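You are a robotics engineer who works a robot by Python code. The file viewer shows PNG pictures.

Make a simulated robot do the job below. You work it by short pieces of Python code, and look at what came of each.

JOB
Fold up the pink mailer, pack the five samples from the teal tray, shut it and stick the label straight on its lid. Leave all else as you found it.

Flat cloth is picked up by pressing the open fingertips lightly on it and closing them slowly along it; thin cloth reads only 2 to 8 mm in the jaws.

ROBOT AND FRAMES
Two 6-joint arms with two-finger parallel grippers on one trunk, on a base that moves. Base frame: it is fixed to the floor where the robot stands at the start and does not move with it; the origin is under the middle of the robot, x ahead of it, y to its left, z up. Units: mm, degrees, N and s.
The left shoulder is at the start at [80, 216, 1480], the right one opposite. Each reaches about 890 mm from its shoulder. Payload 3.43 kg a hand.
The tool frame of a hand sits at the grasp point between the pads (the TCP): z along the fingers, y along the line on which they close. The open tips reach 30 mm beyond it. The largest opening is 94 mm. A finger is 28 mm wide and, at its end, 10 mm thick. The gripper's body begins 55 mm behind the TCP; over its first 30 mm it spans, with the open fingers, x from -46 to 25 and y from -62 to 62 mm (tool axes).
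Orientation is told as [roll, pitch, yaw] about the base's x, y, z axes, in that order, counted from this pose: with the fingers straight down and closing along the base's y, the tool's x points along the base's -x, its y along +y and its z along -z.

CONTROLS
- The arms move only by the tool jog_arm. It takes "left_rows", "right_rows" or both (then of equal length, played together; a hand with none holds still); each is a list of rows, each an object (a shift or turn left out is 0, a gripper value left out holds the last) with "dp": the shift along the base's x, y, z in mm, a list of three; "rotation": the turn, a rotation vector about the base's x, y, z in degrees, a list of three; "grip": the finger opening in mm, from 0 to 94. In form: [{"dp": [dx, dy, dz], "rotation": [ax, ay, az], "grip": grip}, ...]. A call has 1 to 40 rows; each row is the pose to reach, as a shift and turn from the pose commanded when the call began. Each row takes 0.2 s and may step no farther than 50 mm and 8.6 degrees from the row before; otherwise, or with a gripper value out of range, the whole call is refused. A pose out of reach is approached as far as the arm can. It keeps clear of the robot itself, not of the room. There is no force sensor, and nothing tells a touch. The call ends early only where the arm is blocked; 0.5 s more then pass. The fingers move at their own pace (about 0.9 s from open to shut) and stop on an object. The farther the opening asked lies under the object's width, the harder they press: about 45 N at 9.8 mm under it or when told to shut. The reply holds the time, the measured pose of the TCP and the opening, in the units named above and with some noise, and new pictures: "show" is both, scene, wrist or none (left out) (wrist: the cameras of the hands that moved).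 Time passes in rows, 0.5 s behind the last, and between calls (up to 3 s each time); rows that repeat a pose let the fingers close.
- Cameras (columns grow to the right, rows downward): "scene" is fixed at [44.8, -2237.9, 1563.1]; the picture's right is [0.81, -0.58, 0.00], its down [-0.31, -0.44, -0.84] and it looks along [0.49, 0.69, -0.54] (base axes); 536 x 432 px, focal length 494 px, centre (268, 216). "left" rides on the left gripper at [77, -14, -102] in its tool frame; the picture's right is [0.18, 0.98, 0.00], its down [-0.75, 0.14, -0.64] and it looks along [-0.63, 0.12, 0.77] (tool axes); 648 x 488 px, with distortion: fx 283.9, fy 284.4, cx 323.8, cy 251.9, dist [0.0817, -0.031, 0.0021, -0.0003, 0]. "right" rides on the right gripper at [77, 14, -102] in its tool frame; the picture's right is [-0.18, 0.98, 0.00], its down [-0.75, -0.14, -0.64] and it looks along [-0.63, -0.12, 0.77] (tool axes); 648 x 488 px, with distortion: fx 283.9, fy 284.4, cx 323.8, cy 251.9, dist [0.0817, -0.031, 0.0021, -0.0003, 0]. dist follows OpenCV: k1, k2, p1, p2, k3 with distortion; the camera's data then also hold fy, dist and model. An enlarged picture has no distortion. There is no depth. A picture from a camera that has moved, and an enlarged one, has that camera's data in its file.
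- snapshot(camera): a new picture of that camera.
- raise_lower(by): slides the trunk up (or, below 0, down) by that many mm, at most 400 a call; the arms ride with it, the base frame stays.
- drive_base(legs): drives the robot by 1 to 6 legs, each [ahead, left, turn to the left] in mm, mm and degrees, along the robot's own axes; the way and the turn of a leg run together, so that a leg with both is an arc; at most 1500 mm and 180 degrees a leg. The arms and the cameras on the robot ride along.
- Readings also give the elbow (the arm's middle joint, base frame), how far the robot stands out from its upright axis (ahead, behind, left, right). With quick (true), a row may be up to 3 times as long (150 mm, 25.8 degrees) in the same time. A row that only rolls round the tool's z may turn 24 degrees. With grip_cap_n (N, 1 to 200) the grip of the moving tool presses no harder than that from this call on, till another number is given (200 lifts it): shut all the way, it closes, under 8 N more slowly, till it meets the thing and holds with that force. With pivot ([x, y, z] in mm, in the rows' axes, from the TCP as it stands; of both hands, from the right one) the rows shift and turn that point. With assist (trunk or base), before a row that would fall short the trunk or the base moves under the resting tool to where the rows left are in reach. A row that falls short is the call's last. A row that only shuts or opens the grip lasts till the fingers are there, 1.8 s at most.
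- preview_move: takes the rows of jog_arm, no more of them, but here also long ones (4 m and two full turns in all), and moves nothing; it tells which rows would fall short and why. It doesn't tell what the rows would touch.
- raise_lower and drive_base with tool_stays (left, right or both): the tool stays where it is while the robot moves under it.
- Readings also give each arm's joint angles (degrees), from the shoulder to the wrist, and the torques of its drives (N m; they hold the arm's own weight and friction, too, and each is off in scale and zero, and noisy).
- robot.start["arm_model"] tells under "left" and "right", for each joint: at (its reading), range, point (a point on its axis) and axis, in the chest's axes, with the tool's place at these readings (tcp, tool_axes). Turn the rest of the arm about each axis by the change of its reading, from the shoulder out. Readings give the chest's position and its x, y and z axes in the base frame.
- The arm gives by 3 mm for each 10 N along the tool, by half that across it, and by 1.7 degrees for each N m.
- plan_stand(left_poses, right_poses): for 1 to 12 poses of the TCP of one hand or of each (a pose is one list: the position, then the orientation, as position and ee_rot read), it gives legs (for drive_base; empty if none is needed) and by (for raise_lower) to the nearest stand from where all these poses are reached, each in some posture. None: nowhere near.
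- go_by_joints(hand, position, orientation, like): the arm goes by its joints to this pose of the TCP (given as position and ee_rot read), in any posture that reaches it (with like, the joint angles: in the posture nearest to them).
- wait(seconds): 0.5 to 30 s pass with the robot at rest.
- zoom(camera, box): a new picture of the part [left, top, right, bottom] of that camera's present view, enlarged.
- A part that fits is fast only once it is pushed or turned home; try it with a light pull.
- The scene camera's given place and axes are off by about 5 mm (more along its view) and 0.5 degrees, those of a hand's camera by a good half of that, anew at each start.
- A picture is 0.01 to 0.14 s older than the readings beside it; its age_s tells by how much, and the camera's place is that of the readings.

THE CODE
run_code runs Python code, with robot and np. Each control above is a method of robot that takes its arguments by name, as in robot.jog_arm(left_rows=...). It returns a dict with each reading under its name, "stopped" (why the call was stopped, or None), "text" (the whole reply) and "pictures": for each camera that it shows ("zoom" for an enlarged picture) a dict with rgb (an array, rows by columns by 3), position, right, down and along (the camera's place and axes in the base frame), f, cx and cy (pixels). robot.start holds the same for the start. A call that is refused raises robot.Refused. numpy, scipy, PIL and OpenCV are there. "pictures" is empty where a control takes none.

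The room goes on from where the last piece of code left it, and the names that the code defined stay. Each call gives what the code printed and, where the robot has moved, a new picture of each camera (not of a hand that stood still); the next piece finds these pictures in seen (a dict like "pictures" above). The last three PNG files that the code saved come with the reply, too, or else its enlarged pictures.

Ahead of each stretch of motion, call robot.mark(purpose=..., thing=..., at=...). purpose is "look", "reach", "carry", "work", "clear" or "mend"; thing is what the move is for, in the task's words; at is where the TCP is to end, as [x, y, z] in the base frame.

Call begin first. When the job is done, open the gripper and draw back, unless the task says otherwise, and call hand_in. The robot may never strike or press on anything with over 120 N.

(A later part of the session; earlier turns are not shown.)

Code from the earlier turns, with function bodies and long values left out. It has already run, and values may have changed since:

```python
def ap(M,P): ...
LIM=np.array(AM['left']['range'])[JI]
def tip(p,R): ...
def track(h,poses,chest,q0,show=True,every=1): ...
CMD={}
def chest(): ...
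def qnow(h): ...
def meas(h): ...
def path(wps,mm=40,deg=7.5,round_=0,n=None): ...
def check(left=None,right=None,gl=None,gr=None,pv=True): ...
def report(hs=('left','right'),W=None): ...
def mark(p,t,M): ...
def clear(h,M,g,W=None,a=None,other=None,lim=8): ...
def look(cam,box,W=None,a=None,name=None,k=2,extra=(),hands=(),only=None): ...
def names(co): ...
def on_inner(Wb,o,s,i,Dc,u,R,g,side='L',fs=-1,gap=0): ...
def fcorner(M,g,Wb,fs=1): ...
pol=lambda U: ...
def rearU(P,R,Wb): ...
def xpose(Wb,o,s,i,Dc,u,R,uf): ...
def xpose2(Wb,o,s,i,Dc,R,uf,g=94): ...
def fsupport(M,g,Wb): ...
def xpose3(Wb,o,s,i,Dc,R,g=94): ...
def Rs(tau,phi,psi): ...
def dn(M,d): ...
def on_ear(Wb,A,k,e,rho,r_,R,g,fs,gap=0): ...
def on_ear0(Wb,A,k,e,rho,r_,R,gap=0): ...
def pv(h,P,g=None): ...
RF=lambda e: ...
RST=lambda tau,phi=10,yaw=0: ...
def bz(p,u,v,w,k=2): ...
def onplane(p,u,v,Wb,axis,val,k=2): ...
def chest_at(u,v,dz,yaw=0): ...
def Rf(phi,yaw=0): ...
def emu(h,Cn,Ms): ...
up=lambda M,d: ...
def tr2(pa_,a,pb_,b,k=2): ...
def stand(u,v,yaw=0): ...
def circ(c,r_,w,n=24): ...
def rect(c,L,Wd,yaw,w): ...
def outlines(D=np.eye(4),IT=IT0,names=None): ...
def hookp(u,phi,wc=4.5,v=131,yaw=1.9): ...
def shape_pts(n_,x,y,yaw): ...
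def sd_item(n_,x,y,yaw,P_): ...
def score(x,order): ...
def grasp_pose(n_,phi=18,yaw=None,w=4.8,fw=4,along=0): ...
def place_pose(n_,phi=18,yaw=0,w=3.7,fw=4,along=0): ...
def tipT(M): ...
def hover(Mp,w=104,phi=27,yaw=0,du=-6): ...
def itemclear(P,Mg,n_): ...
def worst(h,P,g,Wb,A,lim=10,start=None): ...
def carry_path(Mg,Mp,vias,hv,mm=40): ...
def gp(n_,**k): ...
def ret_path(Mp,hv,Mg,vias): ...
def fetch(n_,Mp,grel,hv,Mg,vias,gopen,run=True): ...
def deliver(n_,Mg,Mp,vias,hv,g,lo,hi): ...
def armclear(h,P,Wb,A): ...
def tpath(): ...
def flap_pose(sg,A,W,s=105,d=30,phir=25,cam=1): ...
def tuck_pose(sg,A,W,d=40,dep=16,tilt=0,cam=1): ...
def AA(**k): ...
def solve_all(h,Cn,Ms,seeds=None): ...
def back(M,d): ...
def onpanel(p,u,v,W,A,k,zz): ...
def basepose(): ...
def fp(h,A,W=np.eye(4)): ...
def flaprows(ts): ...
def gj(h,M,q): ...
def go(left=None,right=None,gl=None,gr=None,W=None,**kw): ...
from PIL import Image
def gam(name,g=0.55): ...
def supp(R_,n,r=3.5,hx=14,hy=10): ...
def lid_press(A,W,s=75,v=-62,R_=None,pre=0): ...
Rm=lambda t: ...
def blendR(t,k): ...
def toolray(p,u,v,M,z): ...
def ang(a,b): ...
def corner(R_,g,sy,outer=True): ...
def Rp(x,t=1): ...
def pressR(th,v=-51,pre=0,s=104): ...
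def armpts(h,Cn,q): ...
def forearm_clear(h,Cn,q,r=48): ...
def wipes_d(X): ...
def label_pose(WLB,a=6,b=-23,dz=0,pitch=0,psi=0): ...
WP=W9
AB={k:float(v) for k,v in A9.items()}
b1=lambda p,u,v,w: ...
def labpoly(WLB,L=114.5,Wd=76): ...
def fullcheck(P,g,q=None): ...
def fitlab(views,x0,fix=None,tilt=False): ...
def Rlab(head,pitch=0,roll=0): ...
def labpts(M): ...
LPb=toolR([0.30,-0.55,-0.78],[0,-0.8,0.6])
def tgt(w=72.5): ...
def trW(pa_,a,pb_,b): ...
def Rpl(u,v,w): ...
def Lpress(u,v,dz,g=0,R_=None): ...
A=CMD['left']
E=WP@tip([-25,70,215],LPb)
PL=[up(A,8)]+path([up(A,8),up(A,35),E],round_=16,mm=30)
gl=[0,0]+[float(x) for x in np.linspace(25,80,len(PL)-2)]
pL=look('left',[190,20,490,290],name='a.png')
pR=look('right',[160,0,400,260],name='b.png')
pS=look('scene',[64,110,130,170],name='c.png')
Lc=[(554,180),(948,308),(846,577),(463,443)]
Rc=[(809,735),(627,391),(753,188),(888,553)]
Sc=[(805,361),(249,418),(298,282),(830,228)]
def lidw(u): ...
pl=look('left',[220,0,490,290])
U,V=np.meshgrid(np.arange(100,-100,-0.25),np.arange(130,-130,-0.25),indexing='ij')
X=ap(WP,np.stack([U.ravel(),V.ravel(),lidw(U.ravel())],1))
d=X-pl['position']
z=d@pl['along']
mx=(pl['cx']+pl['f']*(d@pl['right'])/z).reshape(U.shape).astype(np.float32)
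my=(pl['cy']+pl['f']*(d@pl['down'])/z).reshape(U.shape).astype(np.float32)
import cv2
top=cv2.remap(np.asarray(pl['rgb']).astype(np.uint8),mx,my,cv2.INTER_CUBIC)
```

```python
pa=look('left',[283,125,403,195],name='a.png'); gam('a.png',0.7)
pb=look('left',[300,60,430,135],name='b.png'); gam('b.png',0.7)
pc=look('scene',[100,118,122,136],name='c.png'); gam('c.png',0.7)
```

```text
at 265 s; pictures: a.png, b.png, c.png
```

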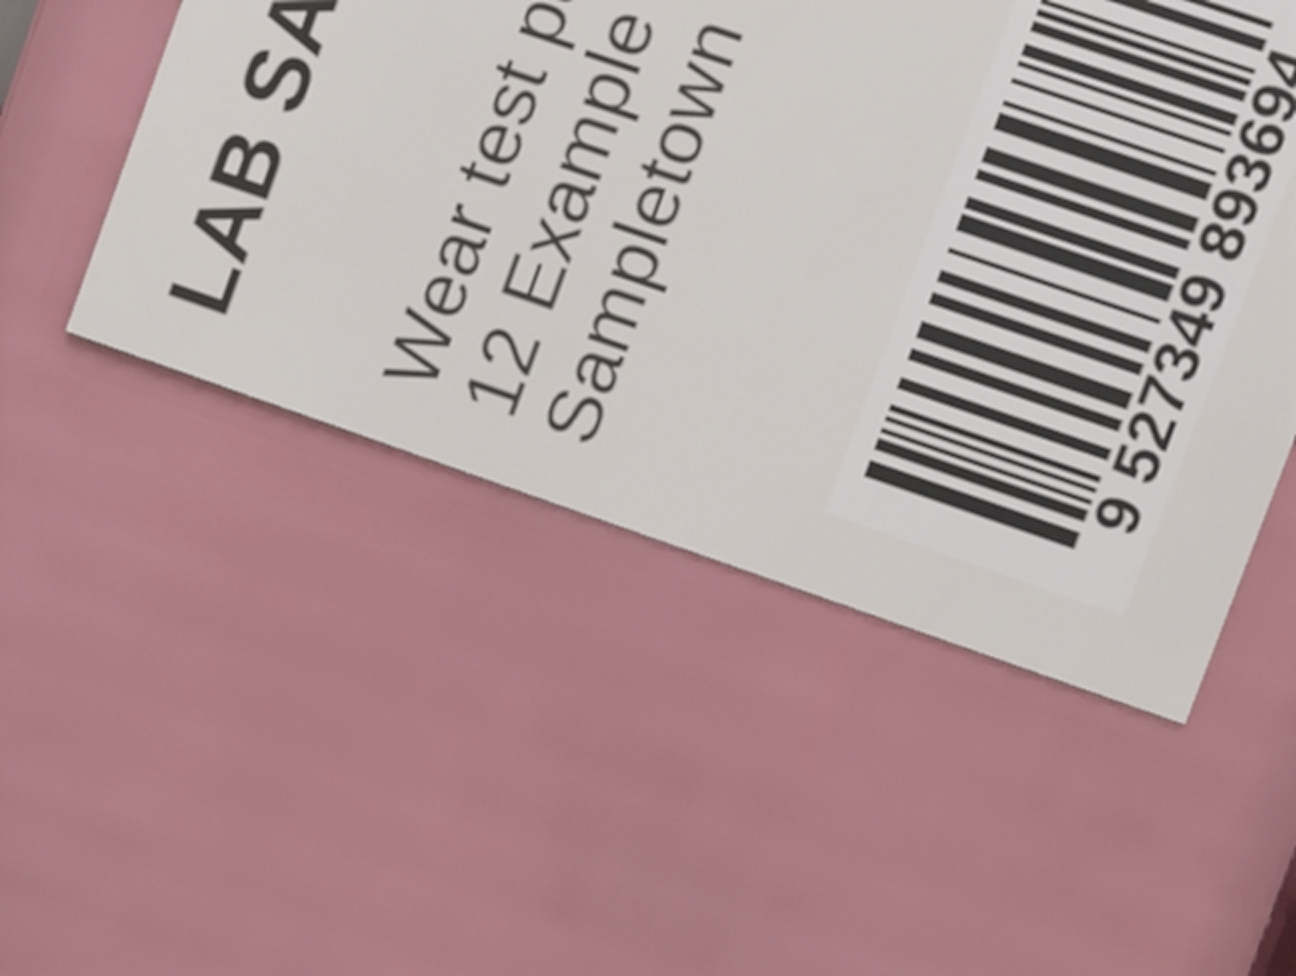

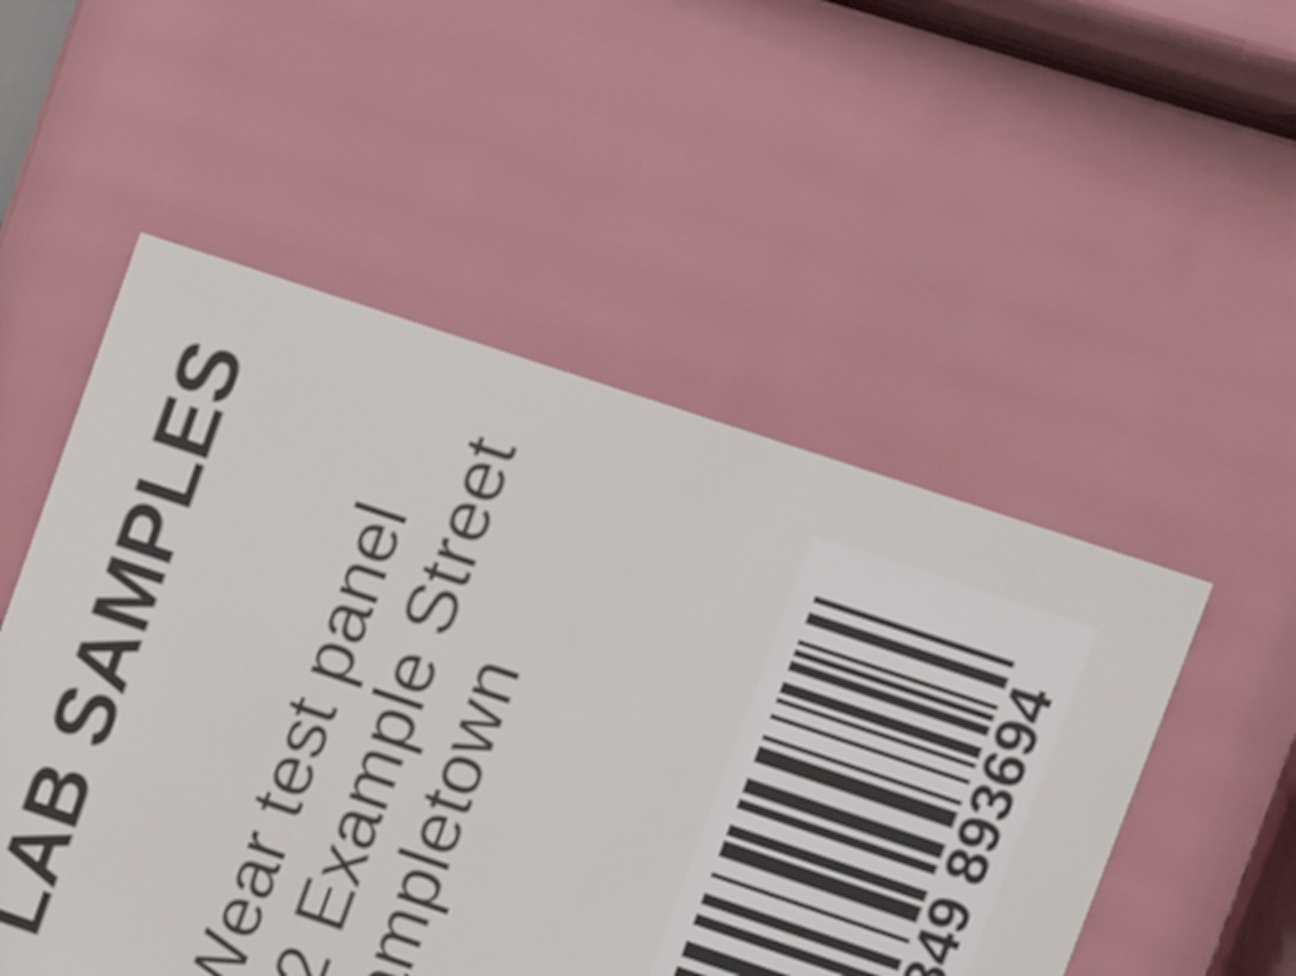

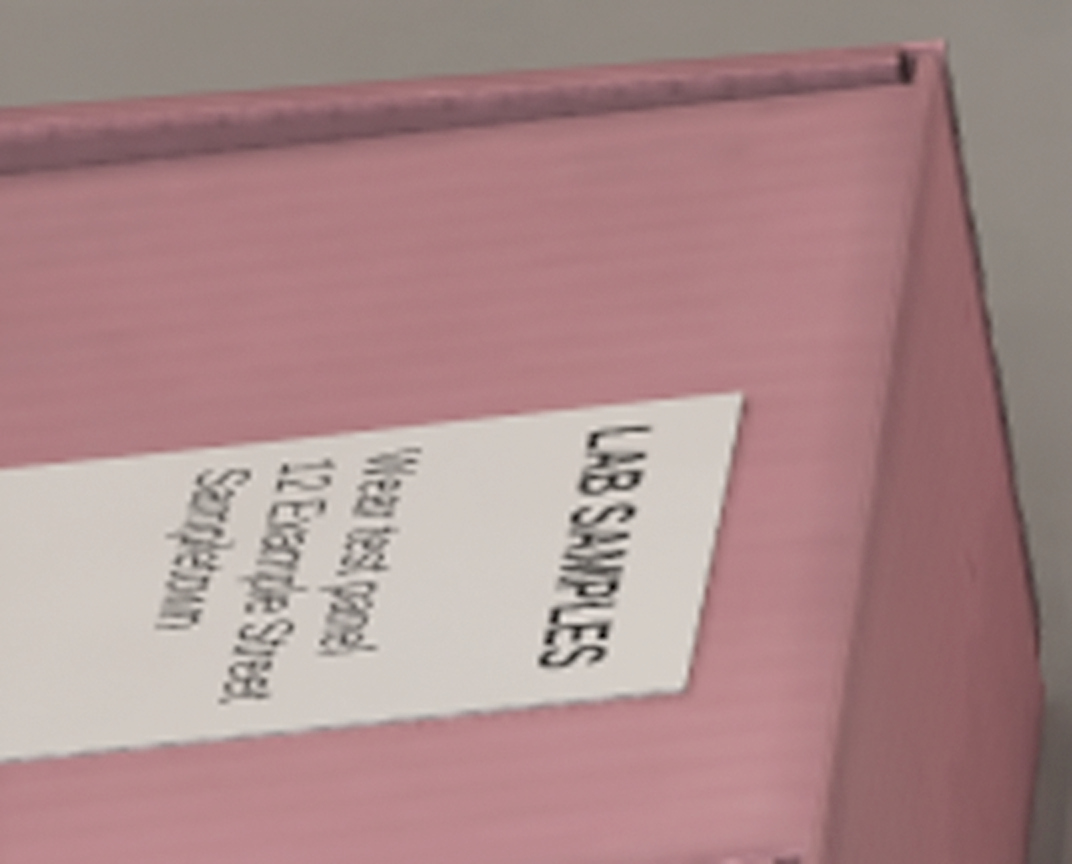

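```python
sl=0.035
nrm=np.array([-sl,0,1.]); nrm/=np.linalg.norm(nrm)
yy=-np.array([1,0,sl]); yy/=np.linalg.norm(yy)
def Rdab(ph):
    z=-nrm*np.cos(np.radians(ph))+np.array([0,-1,0])*np.sin(np.radians(ph))
    return np.stack([np.cross(yy,z),yy,z],1)
def Ldab(v,dz,ph,u=1):
    R_=Rdab(ph); c=supp(R_,nrm); c=c-(c@yy)*yy
    return WP@tip(np.array([u-2.1,v,72.1+dz])-c,R_)
A=CMD['left']
for ph in (0,10,20,30,40):
    P=path([A,Ldab(6,30,ph),Ldab(6,0,ph),Ldab(6,14,ph),Ldab(-48,14,ph),Ldab(-48,0,ph)],mm=25,deg=5)
    print(ph,end=' '); check(left=P,pv=False)
    t=track('left',P,chest(),qnow('left'),False); Q=np.array([a for a,e in t]); print('   min',np.round(Q.min(0)),'max',np.round(Q.max(0)))
print(LIM)
```

```text
0 left 13 rows; margin -17 maxstep [3. 2. 6. 5. 3. 2.] err 0.0 end [ -31.   31.   70. -181.   98.  -64.]
   min [ -31.   14.   70. -181.   98.  -71.] max [  -5.   31.  111. -149.  107.  -64.]
10 left 11 rows; margin -7 maxstep [3. 3. 6. 5. 3. 2.] err 0.0 end [ -27.   28.   74. -171.   96.  -67.]
   min [ -27.   15.   74. -171.   96.  -72.] max [  -5.   28.  110. -149.  105.  -67.]
20 left 10 rows; margin 2 maxstep [3. 2. 6. 3. 3. 2.] err 0.0 end [ -23.   25.   77. -162.   93.  -70.]
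   min [ -23.   15.   77. -162.   93.  -75.] max [  -5.   25.  110. -148.  105.  -70.]
30 left 10 rows; margin 11 maxstep [3. 2. 6. 1. 3. 2.] err 0.0 end [ -19.   23.   77. -151.   90.  -74.]
   min [ -19.   14.   77. -151.   90.  -78.] max [  -4.   23.  109. -146.  104.  -72.]
40 left 10 rows; margin 12 maxstep [3. 2. 7. 1. 3. 3.] err 0.0 end [ -15.   22.   75. -141.   87.  -79.]
   min [ -15.   14.   75. -143.   87.  -83.] max [  -3.   22.  109. -140.  103.  -72.]
[[-107.  107.]
 [ -66.  124.]
 [   2.  147.]
 [-164.  164.]
 [-115.  115.]
 [-172.  172.]]
at 265 s; pictures: none, as the robot has not moved
```

```python
ph=30
PL=path([A,Ldab(6,32,ph),Ldab(6,7,ph)],mm=32,deg=5,round_=16)+[Ldab(6,2,ph),Ldab(6,-2,ph),Ldab(6,-2,ph)]
check(left=PL)
for M in (PL[-1],Ldab(-48,-2,ph),Ldab(-48,14,ph)): print(clear('left',M,80,WP,AB,other=(meas('right'),70),lim=10))
mark("work","label",PL[-1])
r=go(left=PL,W=WP)
pS=look('scene',[72,108,128,146],name='c.png')
pR=look('right',[220,0,400,220],name='b.png')
```

```text
left 8 rows; margin 11 maxstep [3. 3. 8. 2. 4. 2.] err 0.0 end [ -13.   21.   79. -150.   94.  -79.]
every row is in reach
{'tip-1/lid': -2.2, 'tip+1/lid': -3.4}
{'tip-1/lid': -1.7, 'tip+1/lid': -2.9}
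{}
left tip [ 1.4 -5.1 81. ] z [ 0.03 -0.5  -0.86] | meas-cmd [ 2.6 -0.2  5.1] [-0.2 -0.1  0.1] gap 79.5 q [-12.5, 21.9, 0.0, 78.9, -150.2, 94.0, -79.1] tau [2.72, 7.77, 0.36, 2.25, -0.69, 0.21, -0.48]
t 267.1 chest [-69.1, -555.2, 1480.4]
at 267 s; pictures: scene, left, c.png, b.png
```

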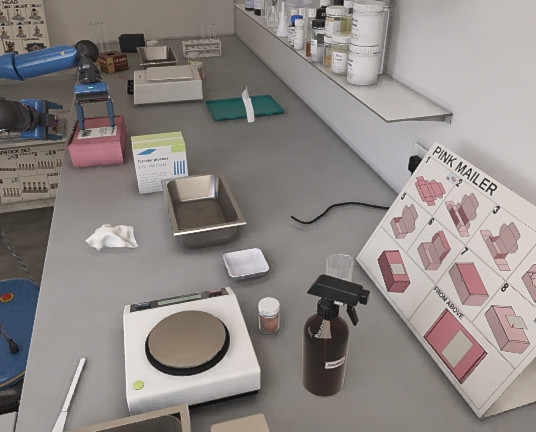

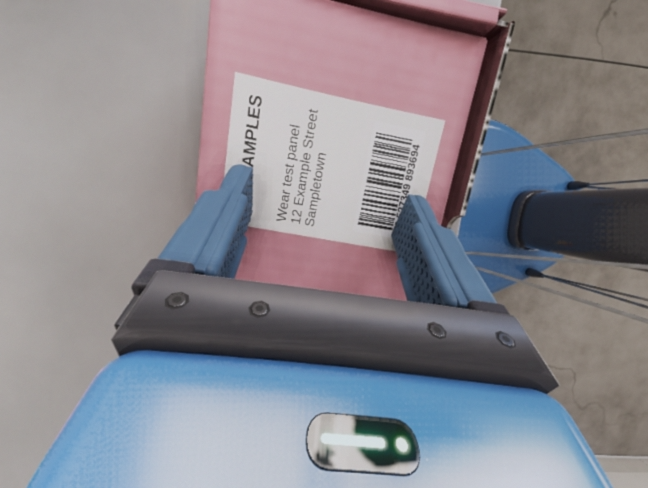

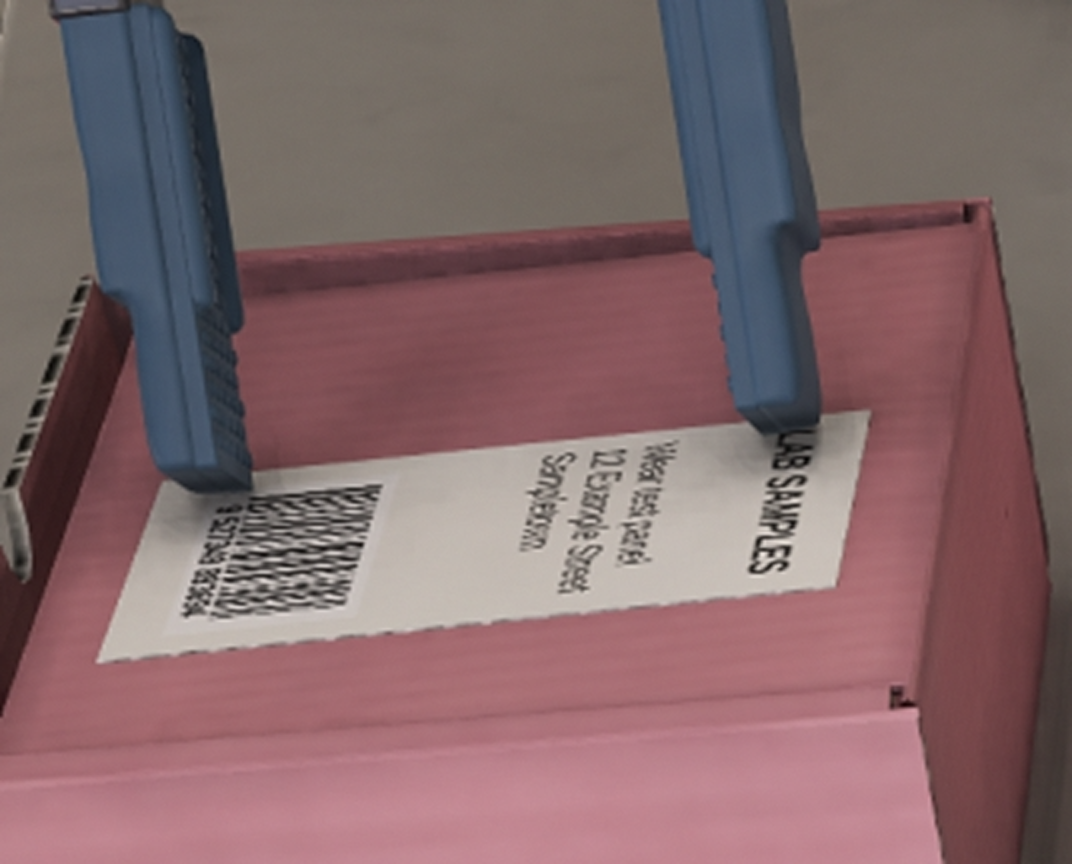

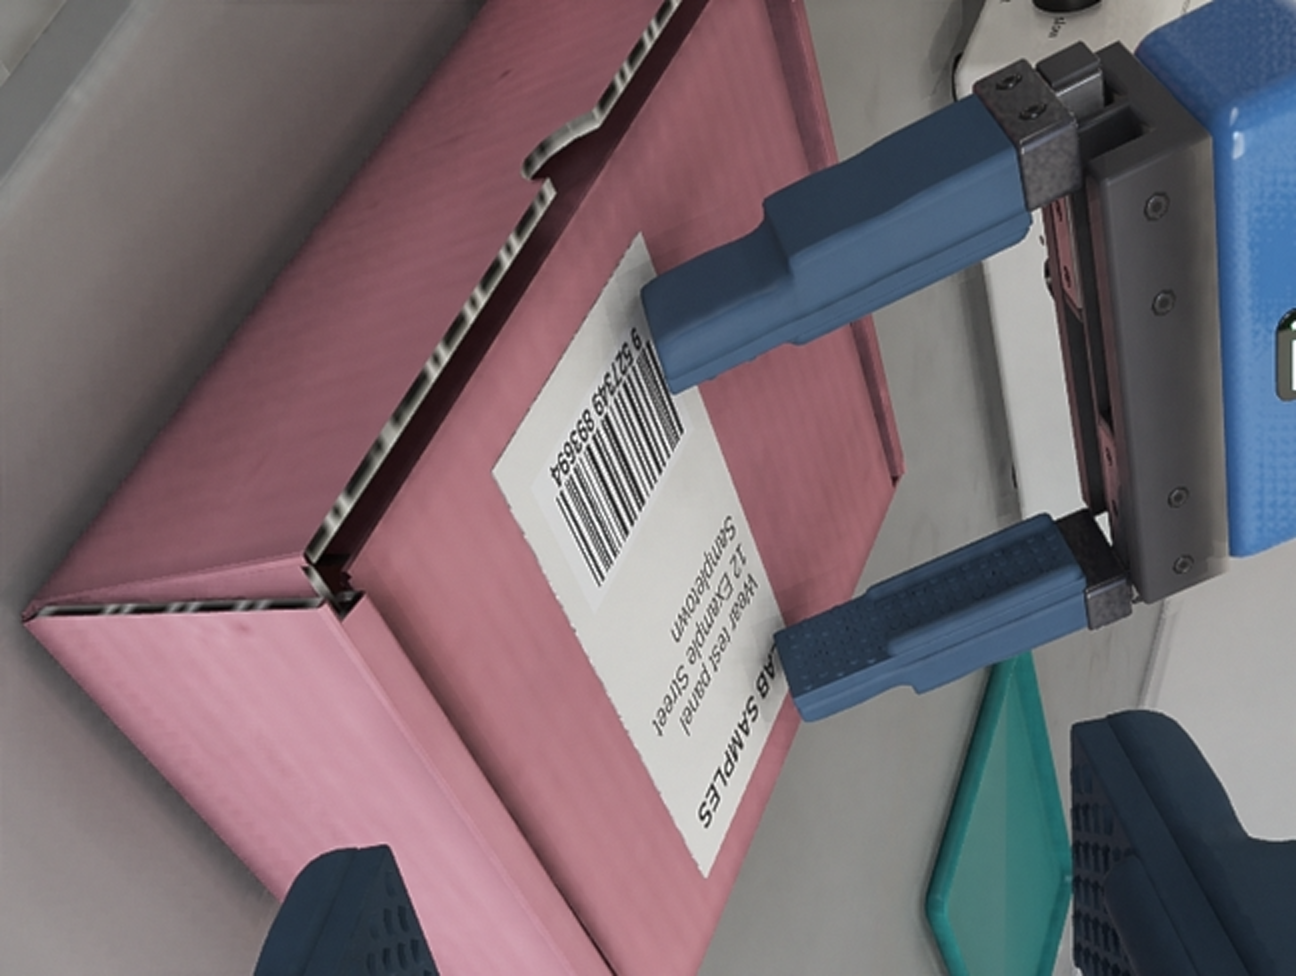

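```python
PL=[Ldab(6,7,ph),Ldab(-2,14,ph),Ldab(-21,17,ph),Ldab(-41,13,ph),Ldab(-47,7,ph),Ldab(-47,2,ph),Ldab(-47,-2,ph),Ldab(-47,-2,ph)]
check(left=PL)
mark("work","label",PL[-1])
r=go(left=PL,W=WP)
pS=look('scene',[72,108,128,146],name='c.png')
pR=look('right',[220,0,400,220],name='b.png')
```

```text
left 8 rows; margin 13 maxstep [2. 1. 2. 0. 2. 2.] err 0.0 end [ -19.   23.   76. -151.   90.  -75.]
every row is in reach
left tip [  1.3 -56.   81.1] z [ 0.03 -0.5  -0.86] | meas-cmd [2.5 1.9 5.2] [-0.1 -0.1  0.1] gap 79.5 q [-18.5, 23.6, 0.0, 76.4, -151.2, 90.4, -74.3] tau [2.17, 7.8, 0.05, 3.99, -0.38, 0.37, -0.19]
t 268.7 chest [-66.9, -554.7, 1480.6]
at 269 s; pictures: scene, left, c.png, b.png
```

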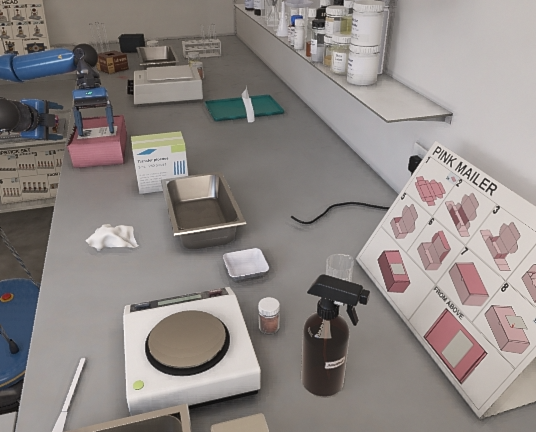

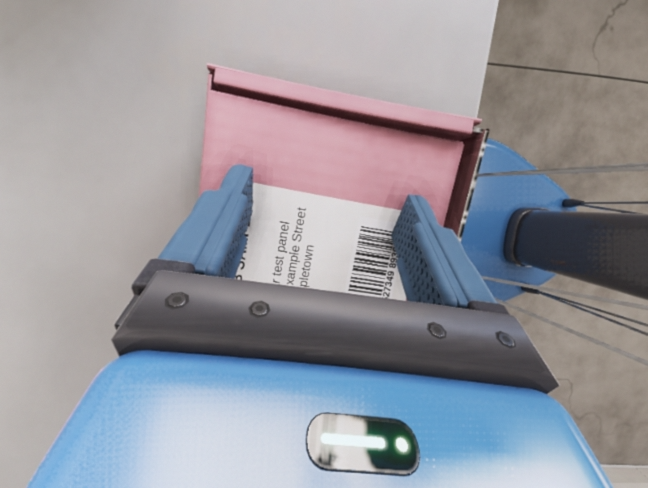

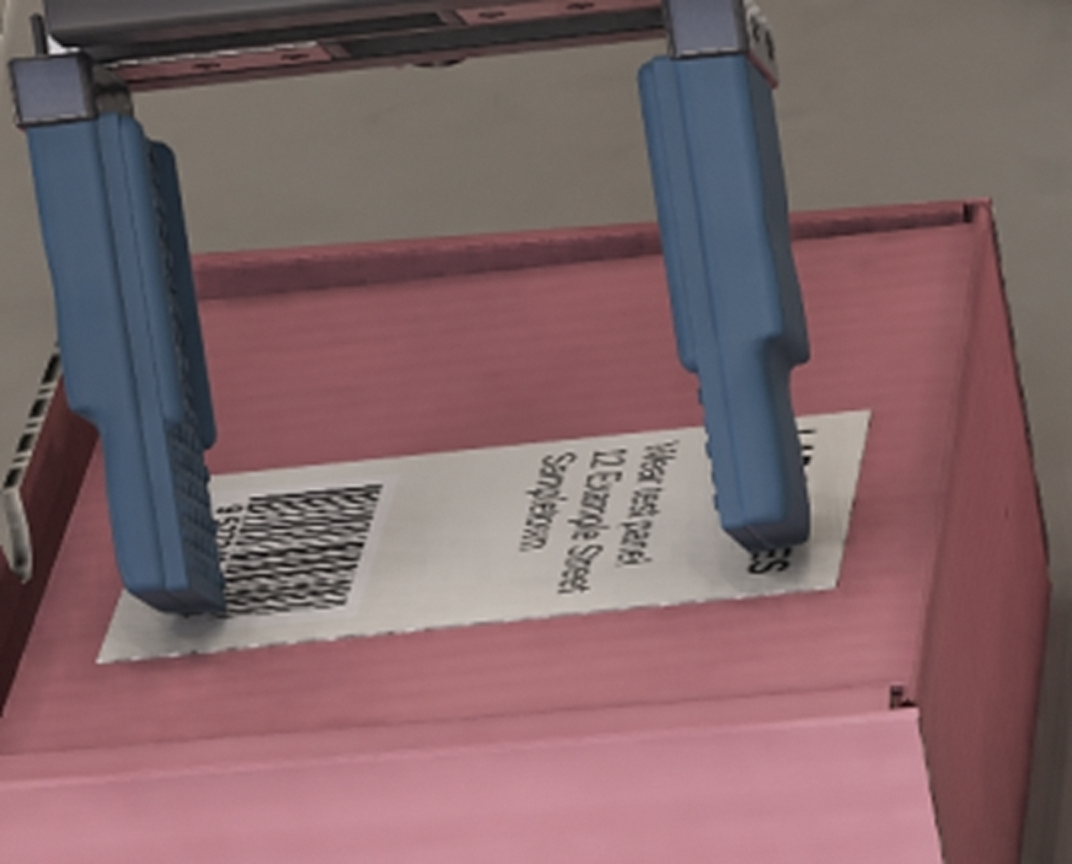

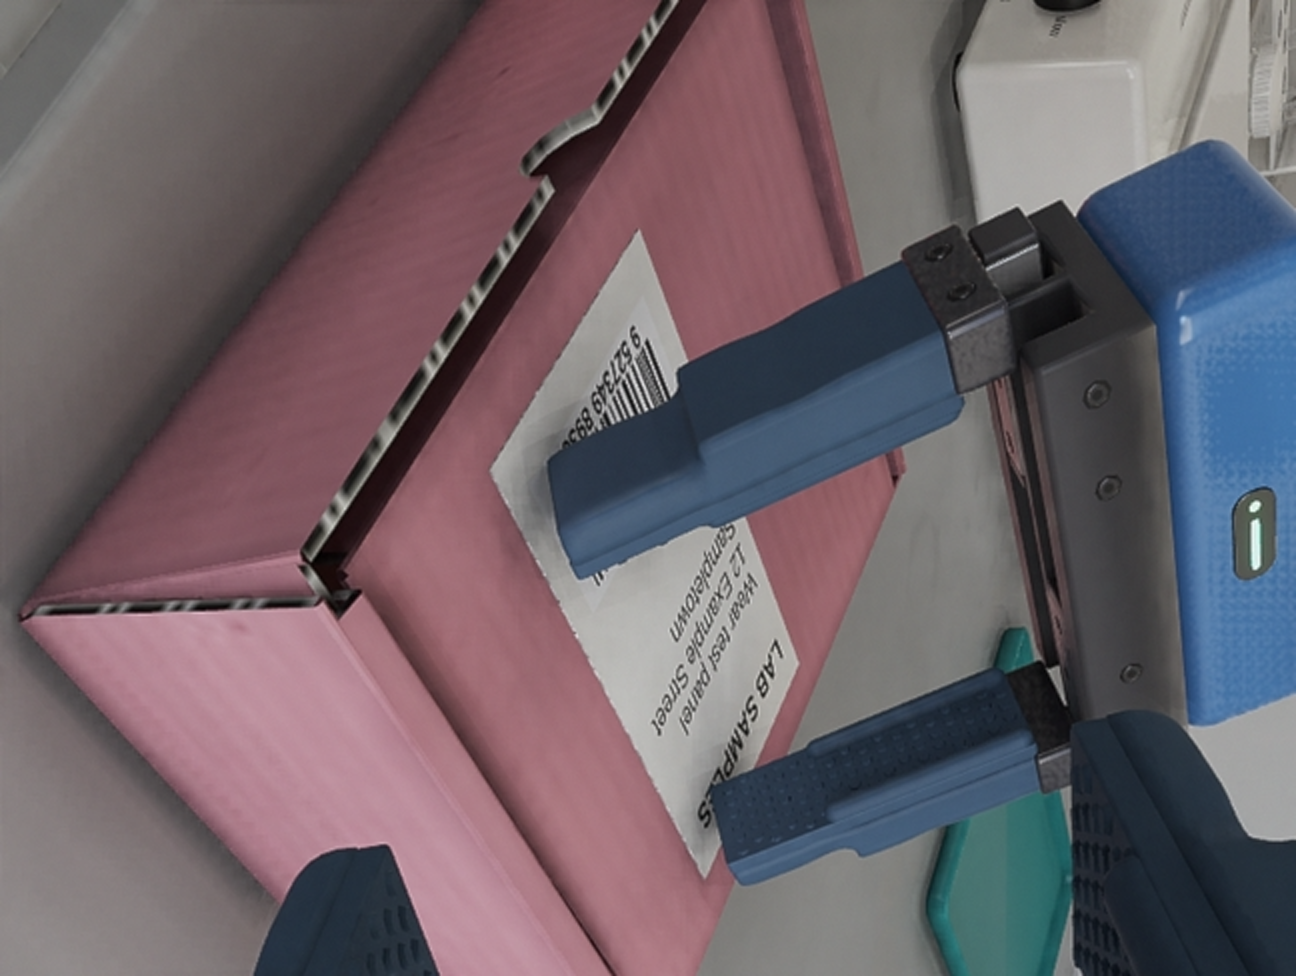

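```python
A=CMD['left']; E=WP@tip([-25,70,215],LPb)
PL=[up(A,10)]+path([up(A,10),up(A,35),E],round_=16,mm=34)
check(left=PL)
mark("clear","pink mailer",PL[-1])
r=go(left=PL,W=WP)
pa=look('left',[283,125,403,195],name='a.png'); gam('a.png',0.7)
pR=look('right',[160,0,400,260],name='b.png')
pS=look('scene',[64,110,130,170],name='c.png')
```

```text
left 7 rows; margin 10 maxstep [4. 3. 7. 2. 4. 2.] err 0.0 end [  -2.   13.  113. -144.  105.  -71.]
every row is in reach
left tip [-22.1  74.  214.6] z [ 0.3  -0.55 -0.78] | meas-cmd [ 3.   4.  -0.4] [ 0.   0.  -0.3] gap 79.6 q [-1.4, 13.6, 0.0, 113.1, -144.0, 104.9, -71.5] tau [1.42, 10.35, -0.28, 6.6, 0.32, -0.17, -0.23]
t 270.6 chest [-66.6, -554.6, 1479.5]
at 271 s; pictures: scene, left, a.png, b.png, c.png
```

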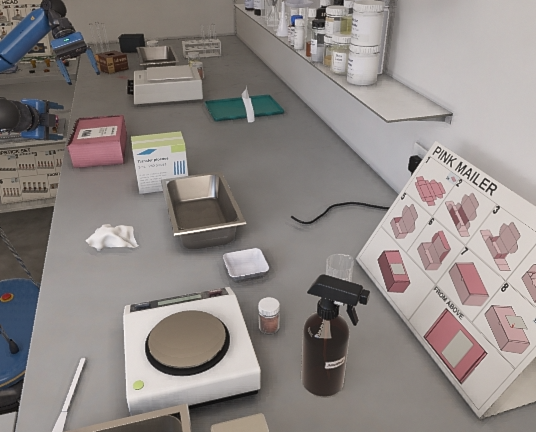

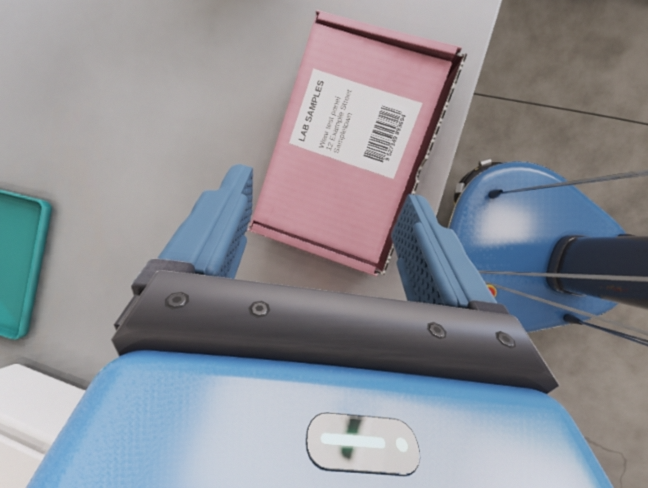

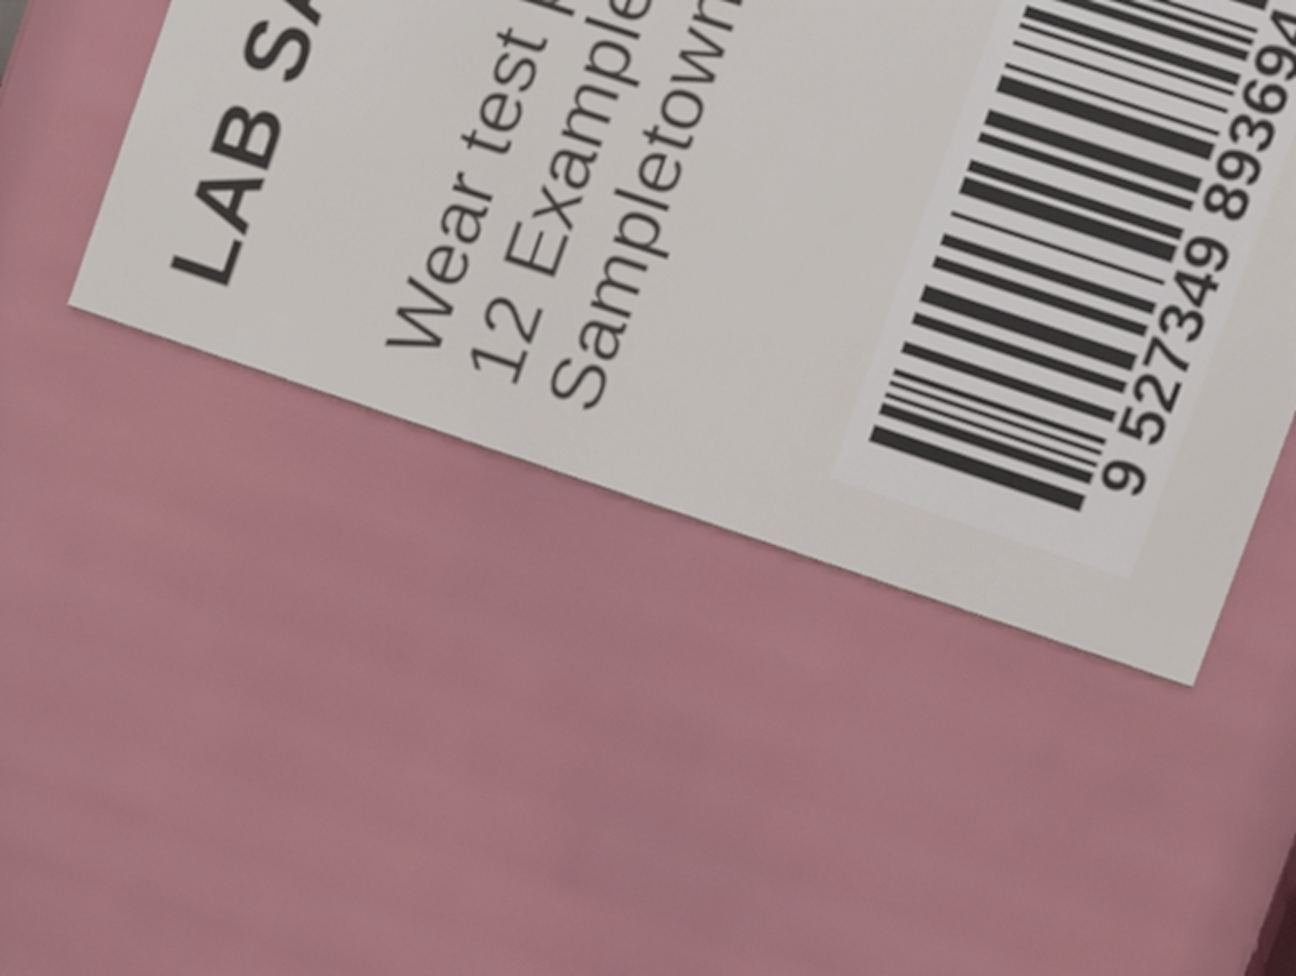

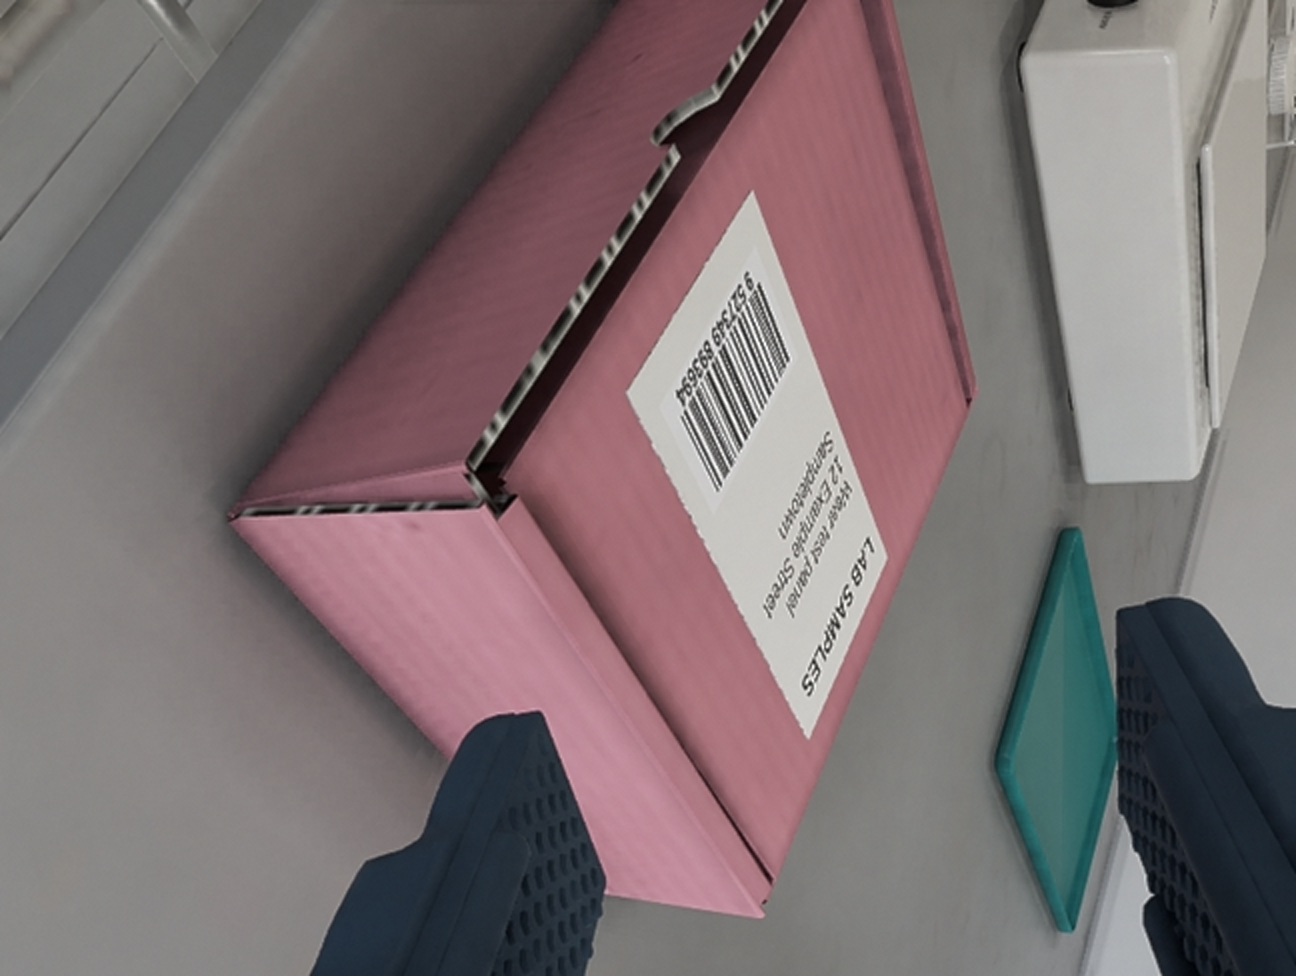

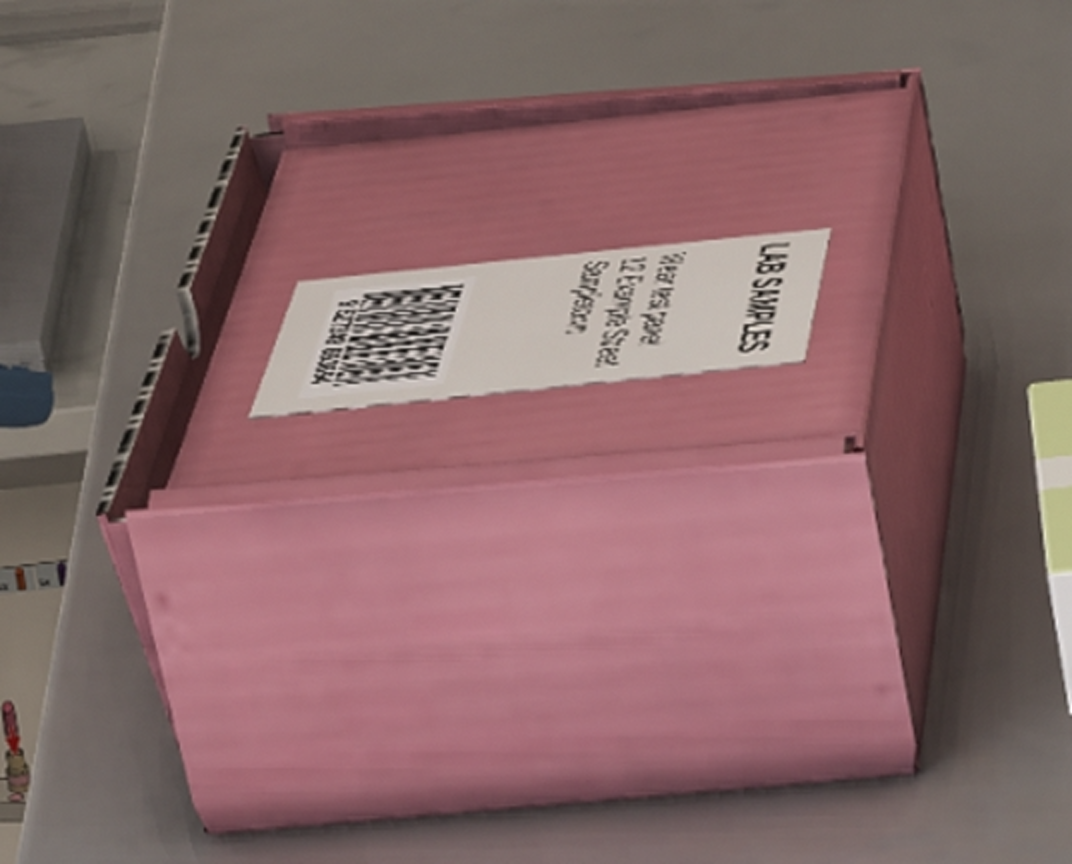

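```python
def strip(cam,box,p0,p1,half=5,res=0.1):
    p=look(cam,box)
    p0=np.array(p0,float); p1=np.array(p1,float); e=(p1-p0)/np.linalg.norm(p1-p0); n=np.array([-e[1],e[0]])
    S,N=np.meshgrid(np.arange(-5,np.linalg.norm(p1-p0)+5,res),np.arange(half,-half,-res))
    UV=p0+S.ravel()[:,None]*e+N.ravel()[:,None]*n
    X=ap(WP,np.c_[UV,72.1+0.035*(UV[:,0]-1)]); d=X-p['position']; z=d@p['along']
    mx=(p['cx']+p['f']*(d@p['right'])/z).reshape(S.shape).astype(np.float32); my=(p['cy']+p['f']*(d@p['down'])/z).reshape(S.shape).astype(np.float32)
    return cv2.remap(np.asarray(p['rgb']).astype(np.uint8),mx,my,cv2.INTER_CUBIC)
s1=strip('left',[283,120,403,195],(-55.7,17.6),(57.9,15.6))
s2=strip('right',[270,85,325,205],(-57,-58),(56.8,-59.8),half=10)
s3=strip('scene',[76,120,118,142],(-57,-58),(56.8,-59.8),half=10)
w=min(s.shape[1] for s in (s1,s2,s3))
Image.fromarray(np.concatenate([s1[:,:w],s2[:,:w],s3[:,:w]])).save('a.png'); gam('a.png',0.7)
for s in (s1,s2):
    g=s.astype(float)[...,0]
    out=[]
    for i in range(60,w-100,80):
        prof=g[:,i:i+80].mean(1); base=np.median(np.r_[prof[:15]] if s is s1 else prof[-15:])
        out.append(round(float(np.clip(base*0.97-prof,0,None).sum()/base*0.1),2))
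    print(out)
```

```text
[0.07, 0.11, 0.11, 0.11, 0.12, 0.12, 0.14, 0.13, 0.13, 0.12, 0.12, 0.12, 0.13, 0.12]
[0.08, 0.11, 0.06, 0.04, 0.03, 0.05, 0.03, 0.04, 0.05, 0.13, 0.05, 0.03, 0.05, 0.05]
at 271 s; pictures: a.png
```

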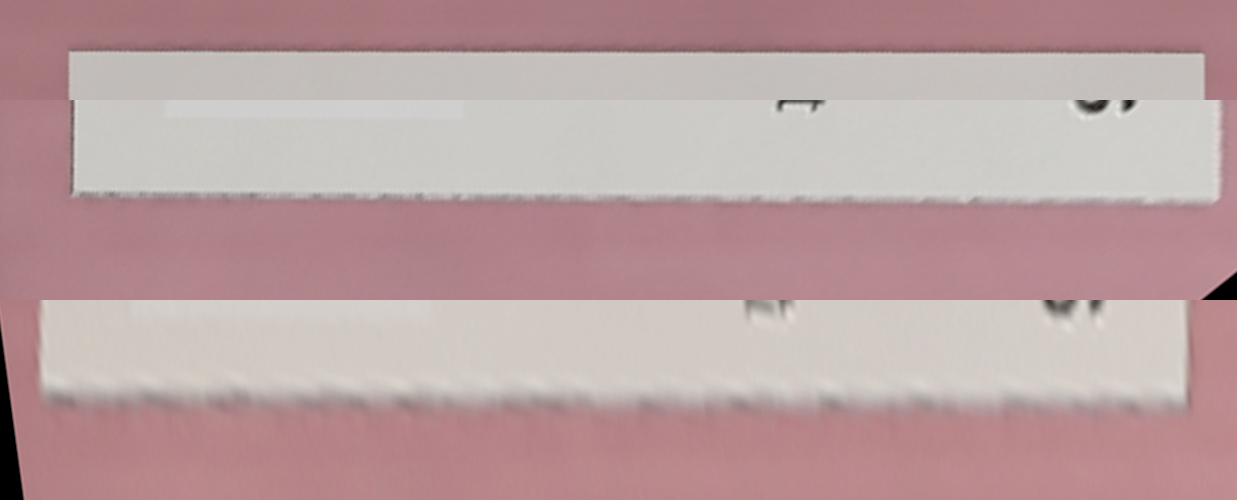

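```python
s0=np.asarray(robot.start['pictures']['scene']['rgb']).astype(np.uint8)
s1=np.asarray(robot.snapshot(camera='scene')['pictures']['scene']['rgb']).astype(np.uint8)
df=np.abs(cv2.GaussianBlur(s0,(3,3),0).astype(int)-cv2.GaussianBlur(s1,(3,3),0).astype(int)).max(2)
D=np.repeat(np.clip(df*4,0,255).astype(np.uint8)[...,None],3,2)
Image.fromarray(np.concatenate([s0,s1,D],1)).save('a.png')
Image.fromarray(np.concatenate([cv2.resize(s[10:200,40:320],None,fx=3.5,fy=3.5,interpolation=cv2.INTER_CUBIC) for s in (s0,s1)],0)).save('b.png')
_=look('scene',[195,70,295,135],name='c.png')
report(W=WP)
```

```text
left tip [-22.1  74.  214.6] z [ 0.3  -0.55 -0.78] | meas-cmd [ 3.   4.  -0.4] [ 0.   0.  -0.3] gap 79.6 q [-1.4, 13.6, 0.0, 113.1, -144.0, 104.9, -71.5] tau [1.42, 10.35, -0.28, 6.6, 0.32, -0.17, -0.23]
right tip [ -74.1 -162.2  165.4] z [ 0.31  0.85 -0.42] | meas-cmd [1.  2.8 0.4] [-0.1  0.1  0. ] gap 69.7 q [25.0, -4.5, 0.0, 109.6, 65.7, -96.5, 13.9] tau [1.08, 5.52, -0.88, 7.79, 1.15, 0.52, 0.09]
t 270.6 chest [-66.6, -554.6, 1479.5]
at 271 s; pictures: a.png, b.png, c.png
```

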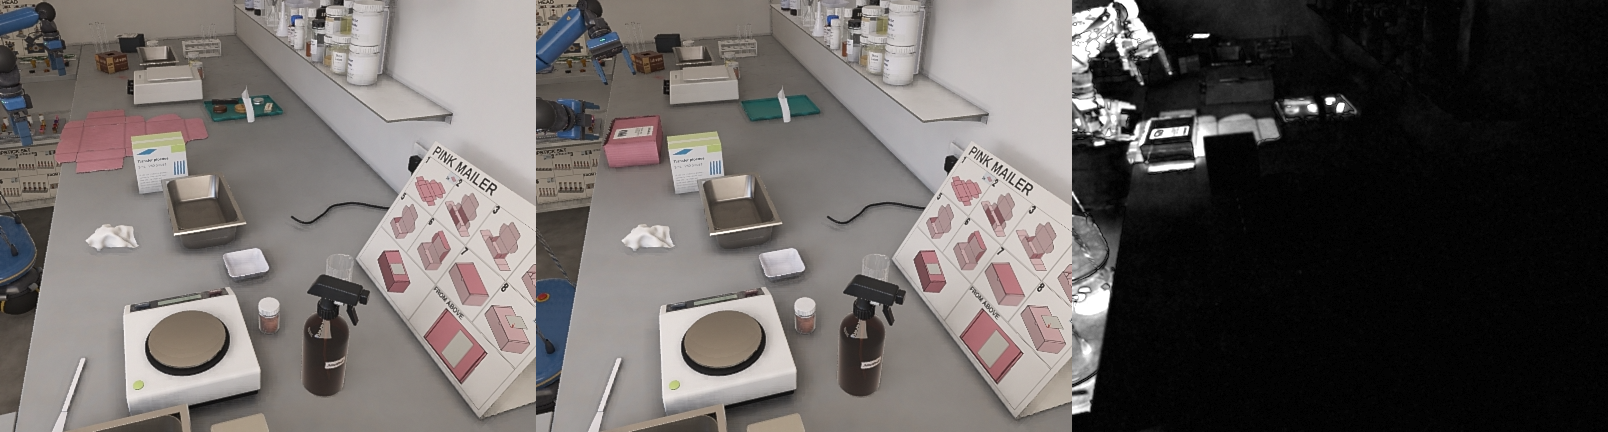

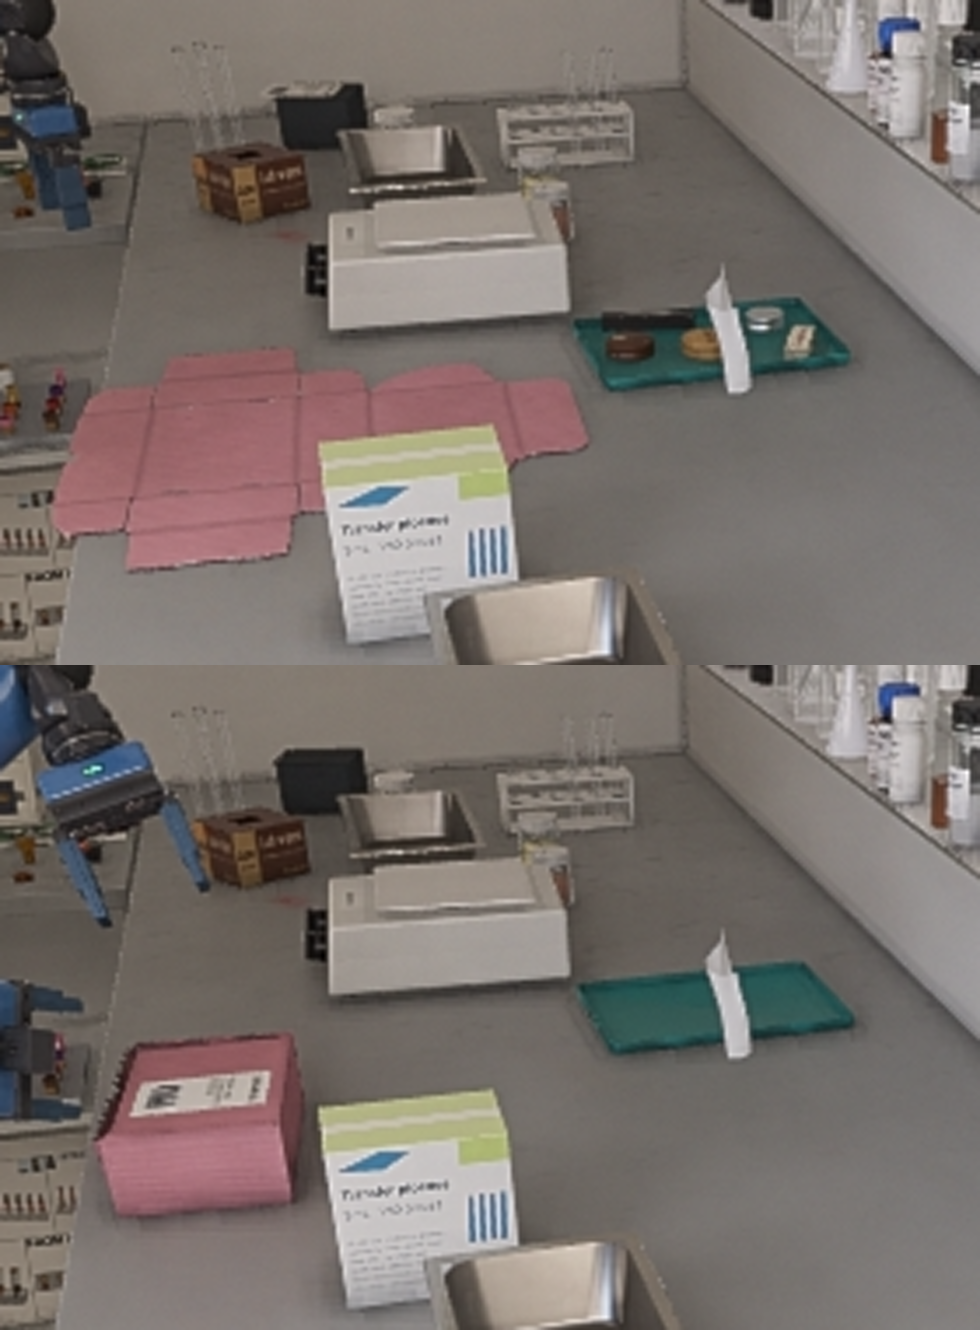

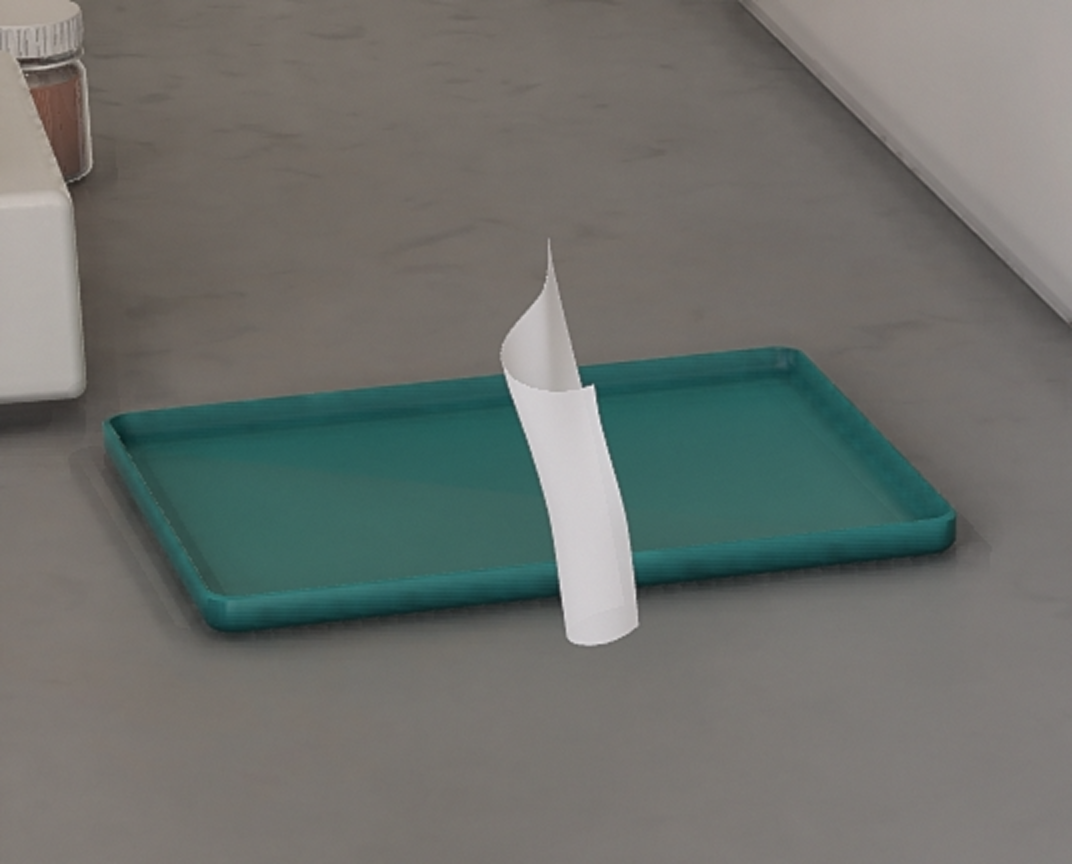

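Request:
hand_in()

```text
Handed in.
```

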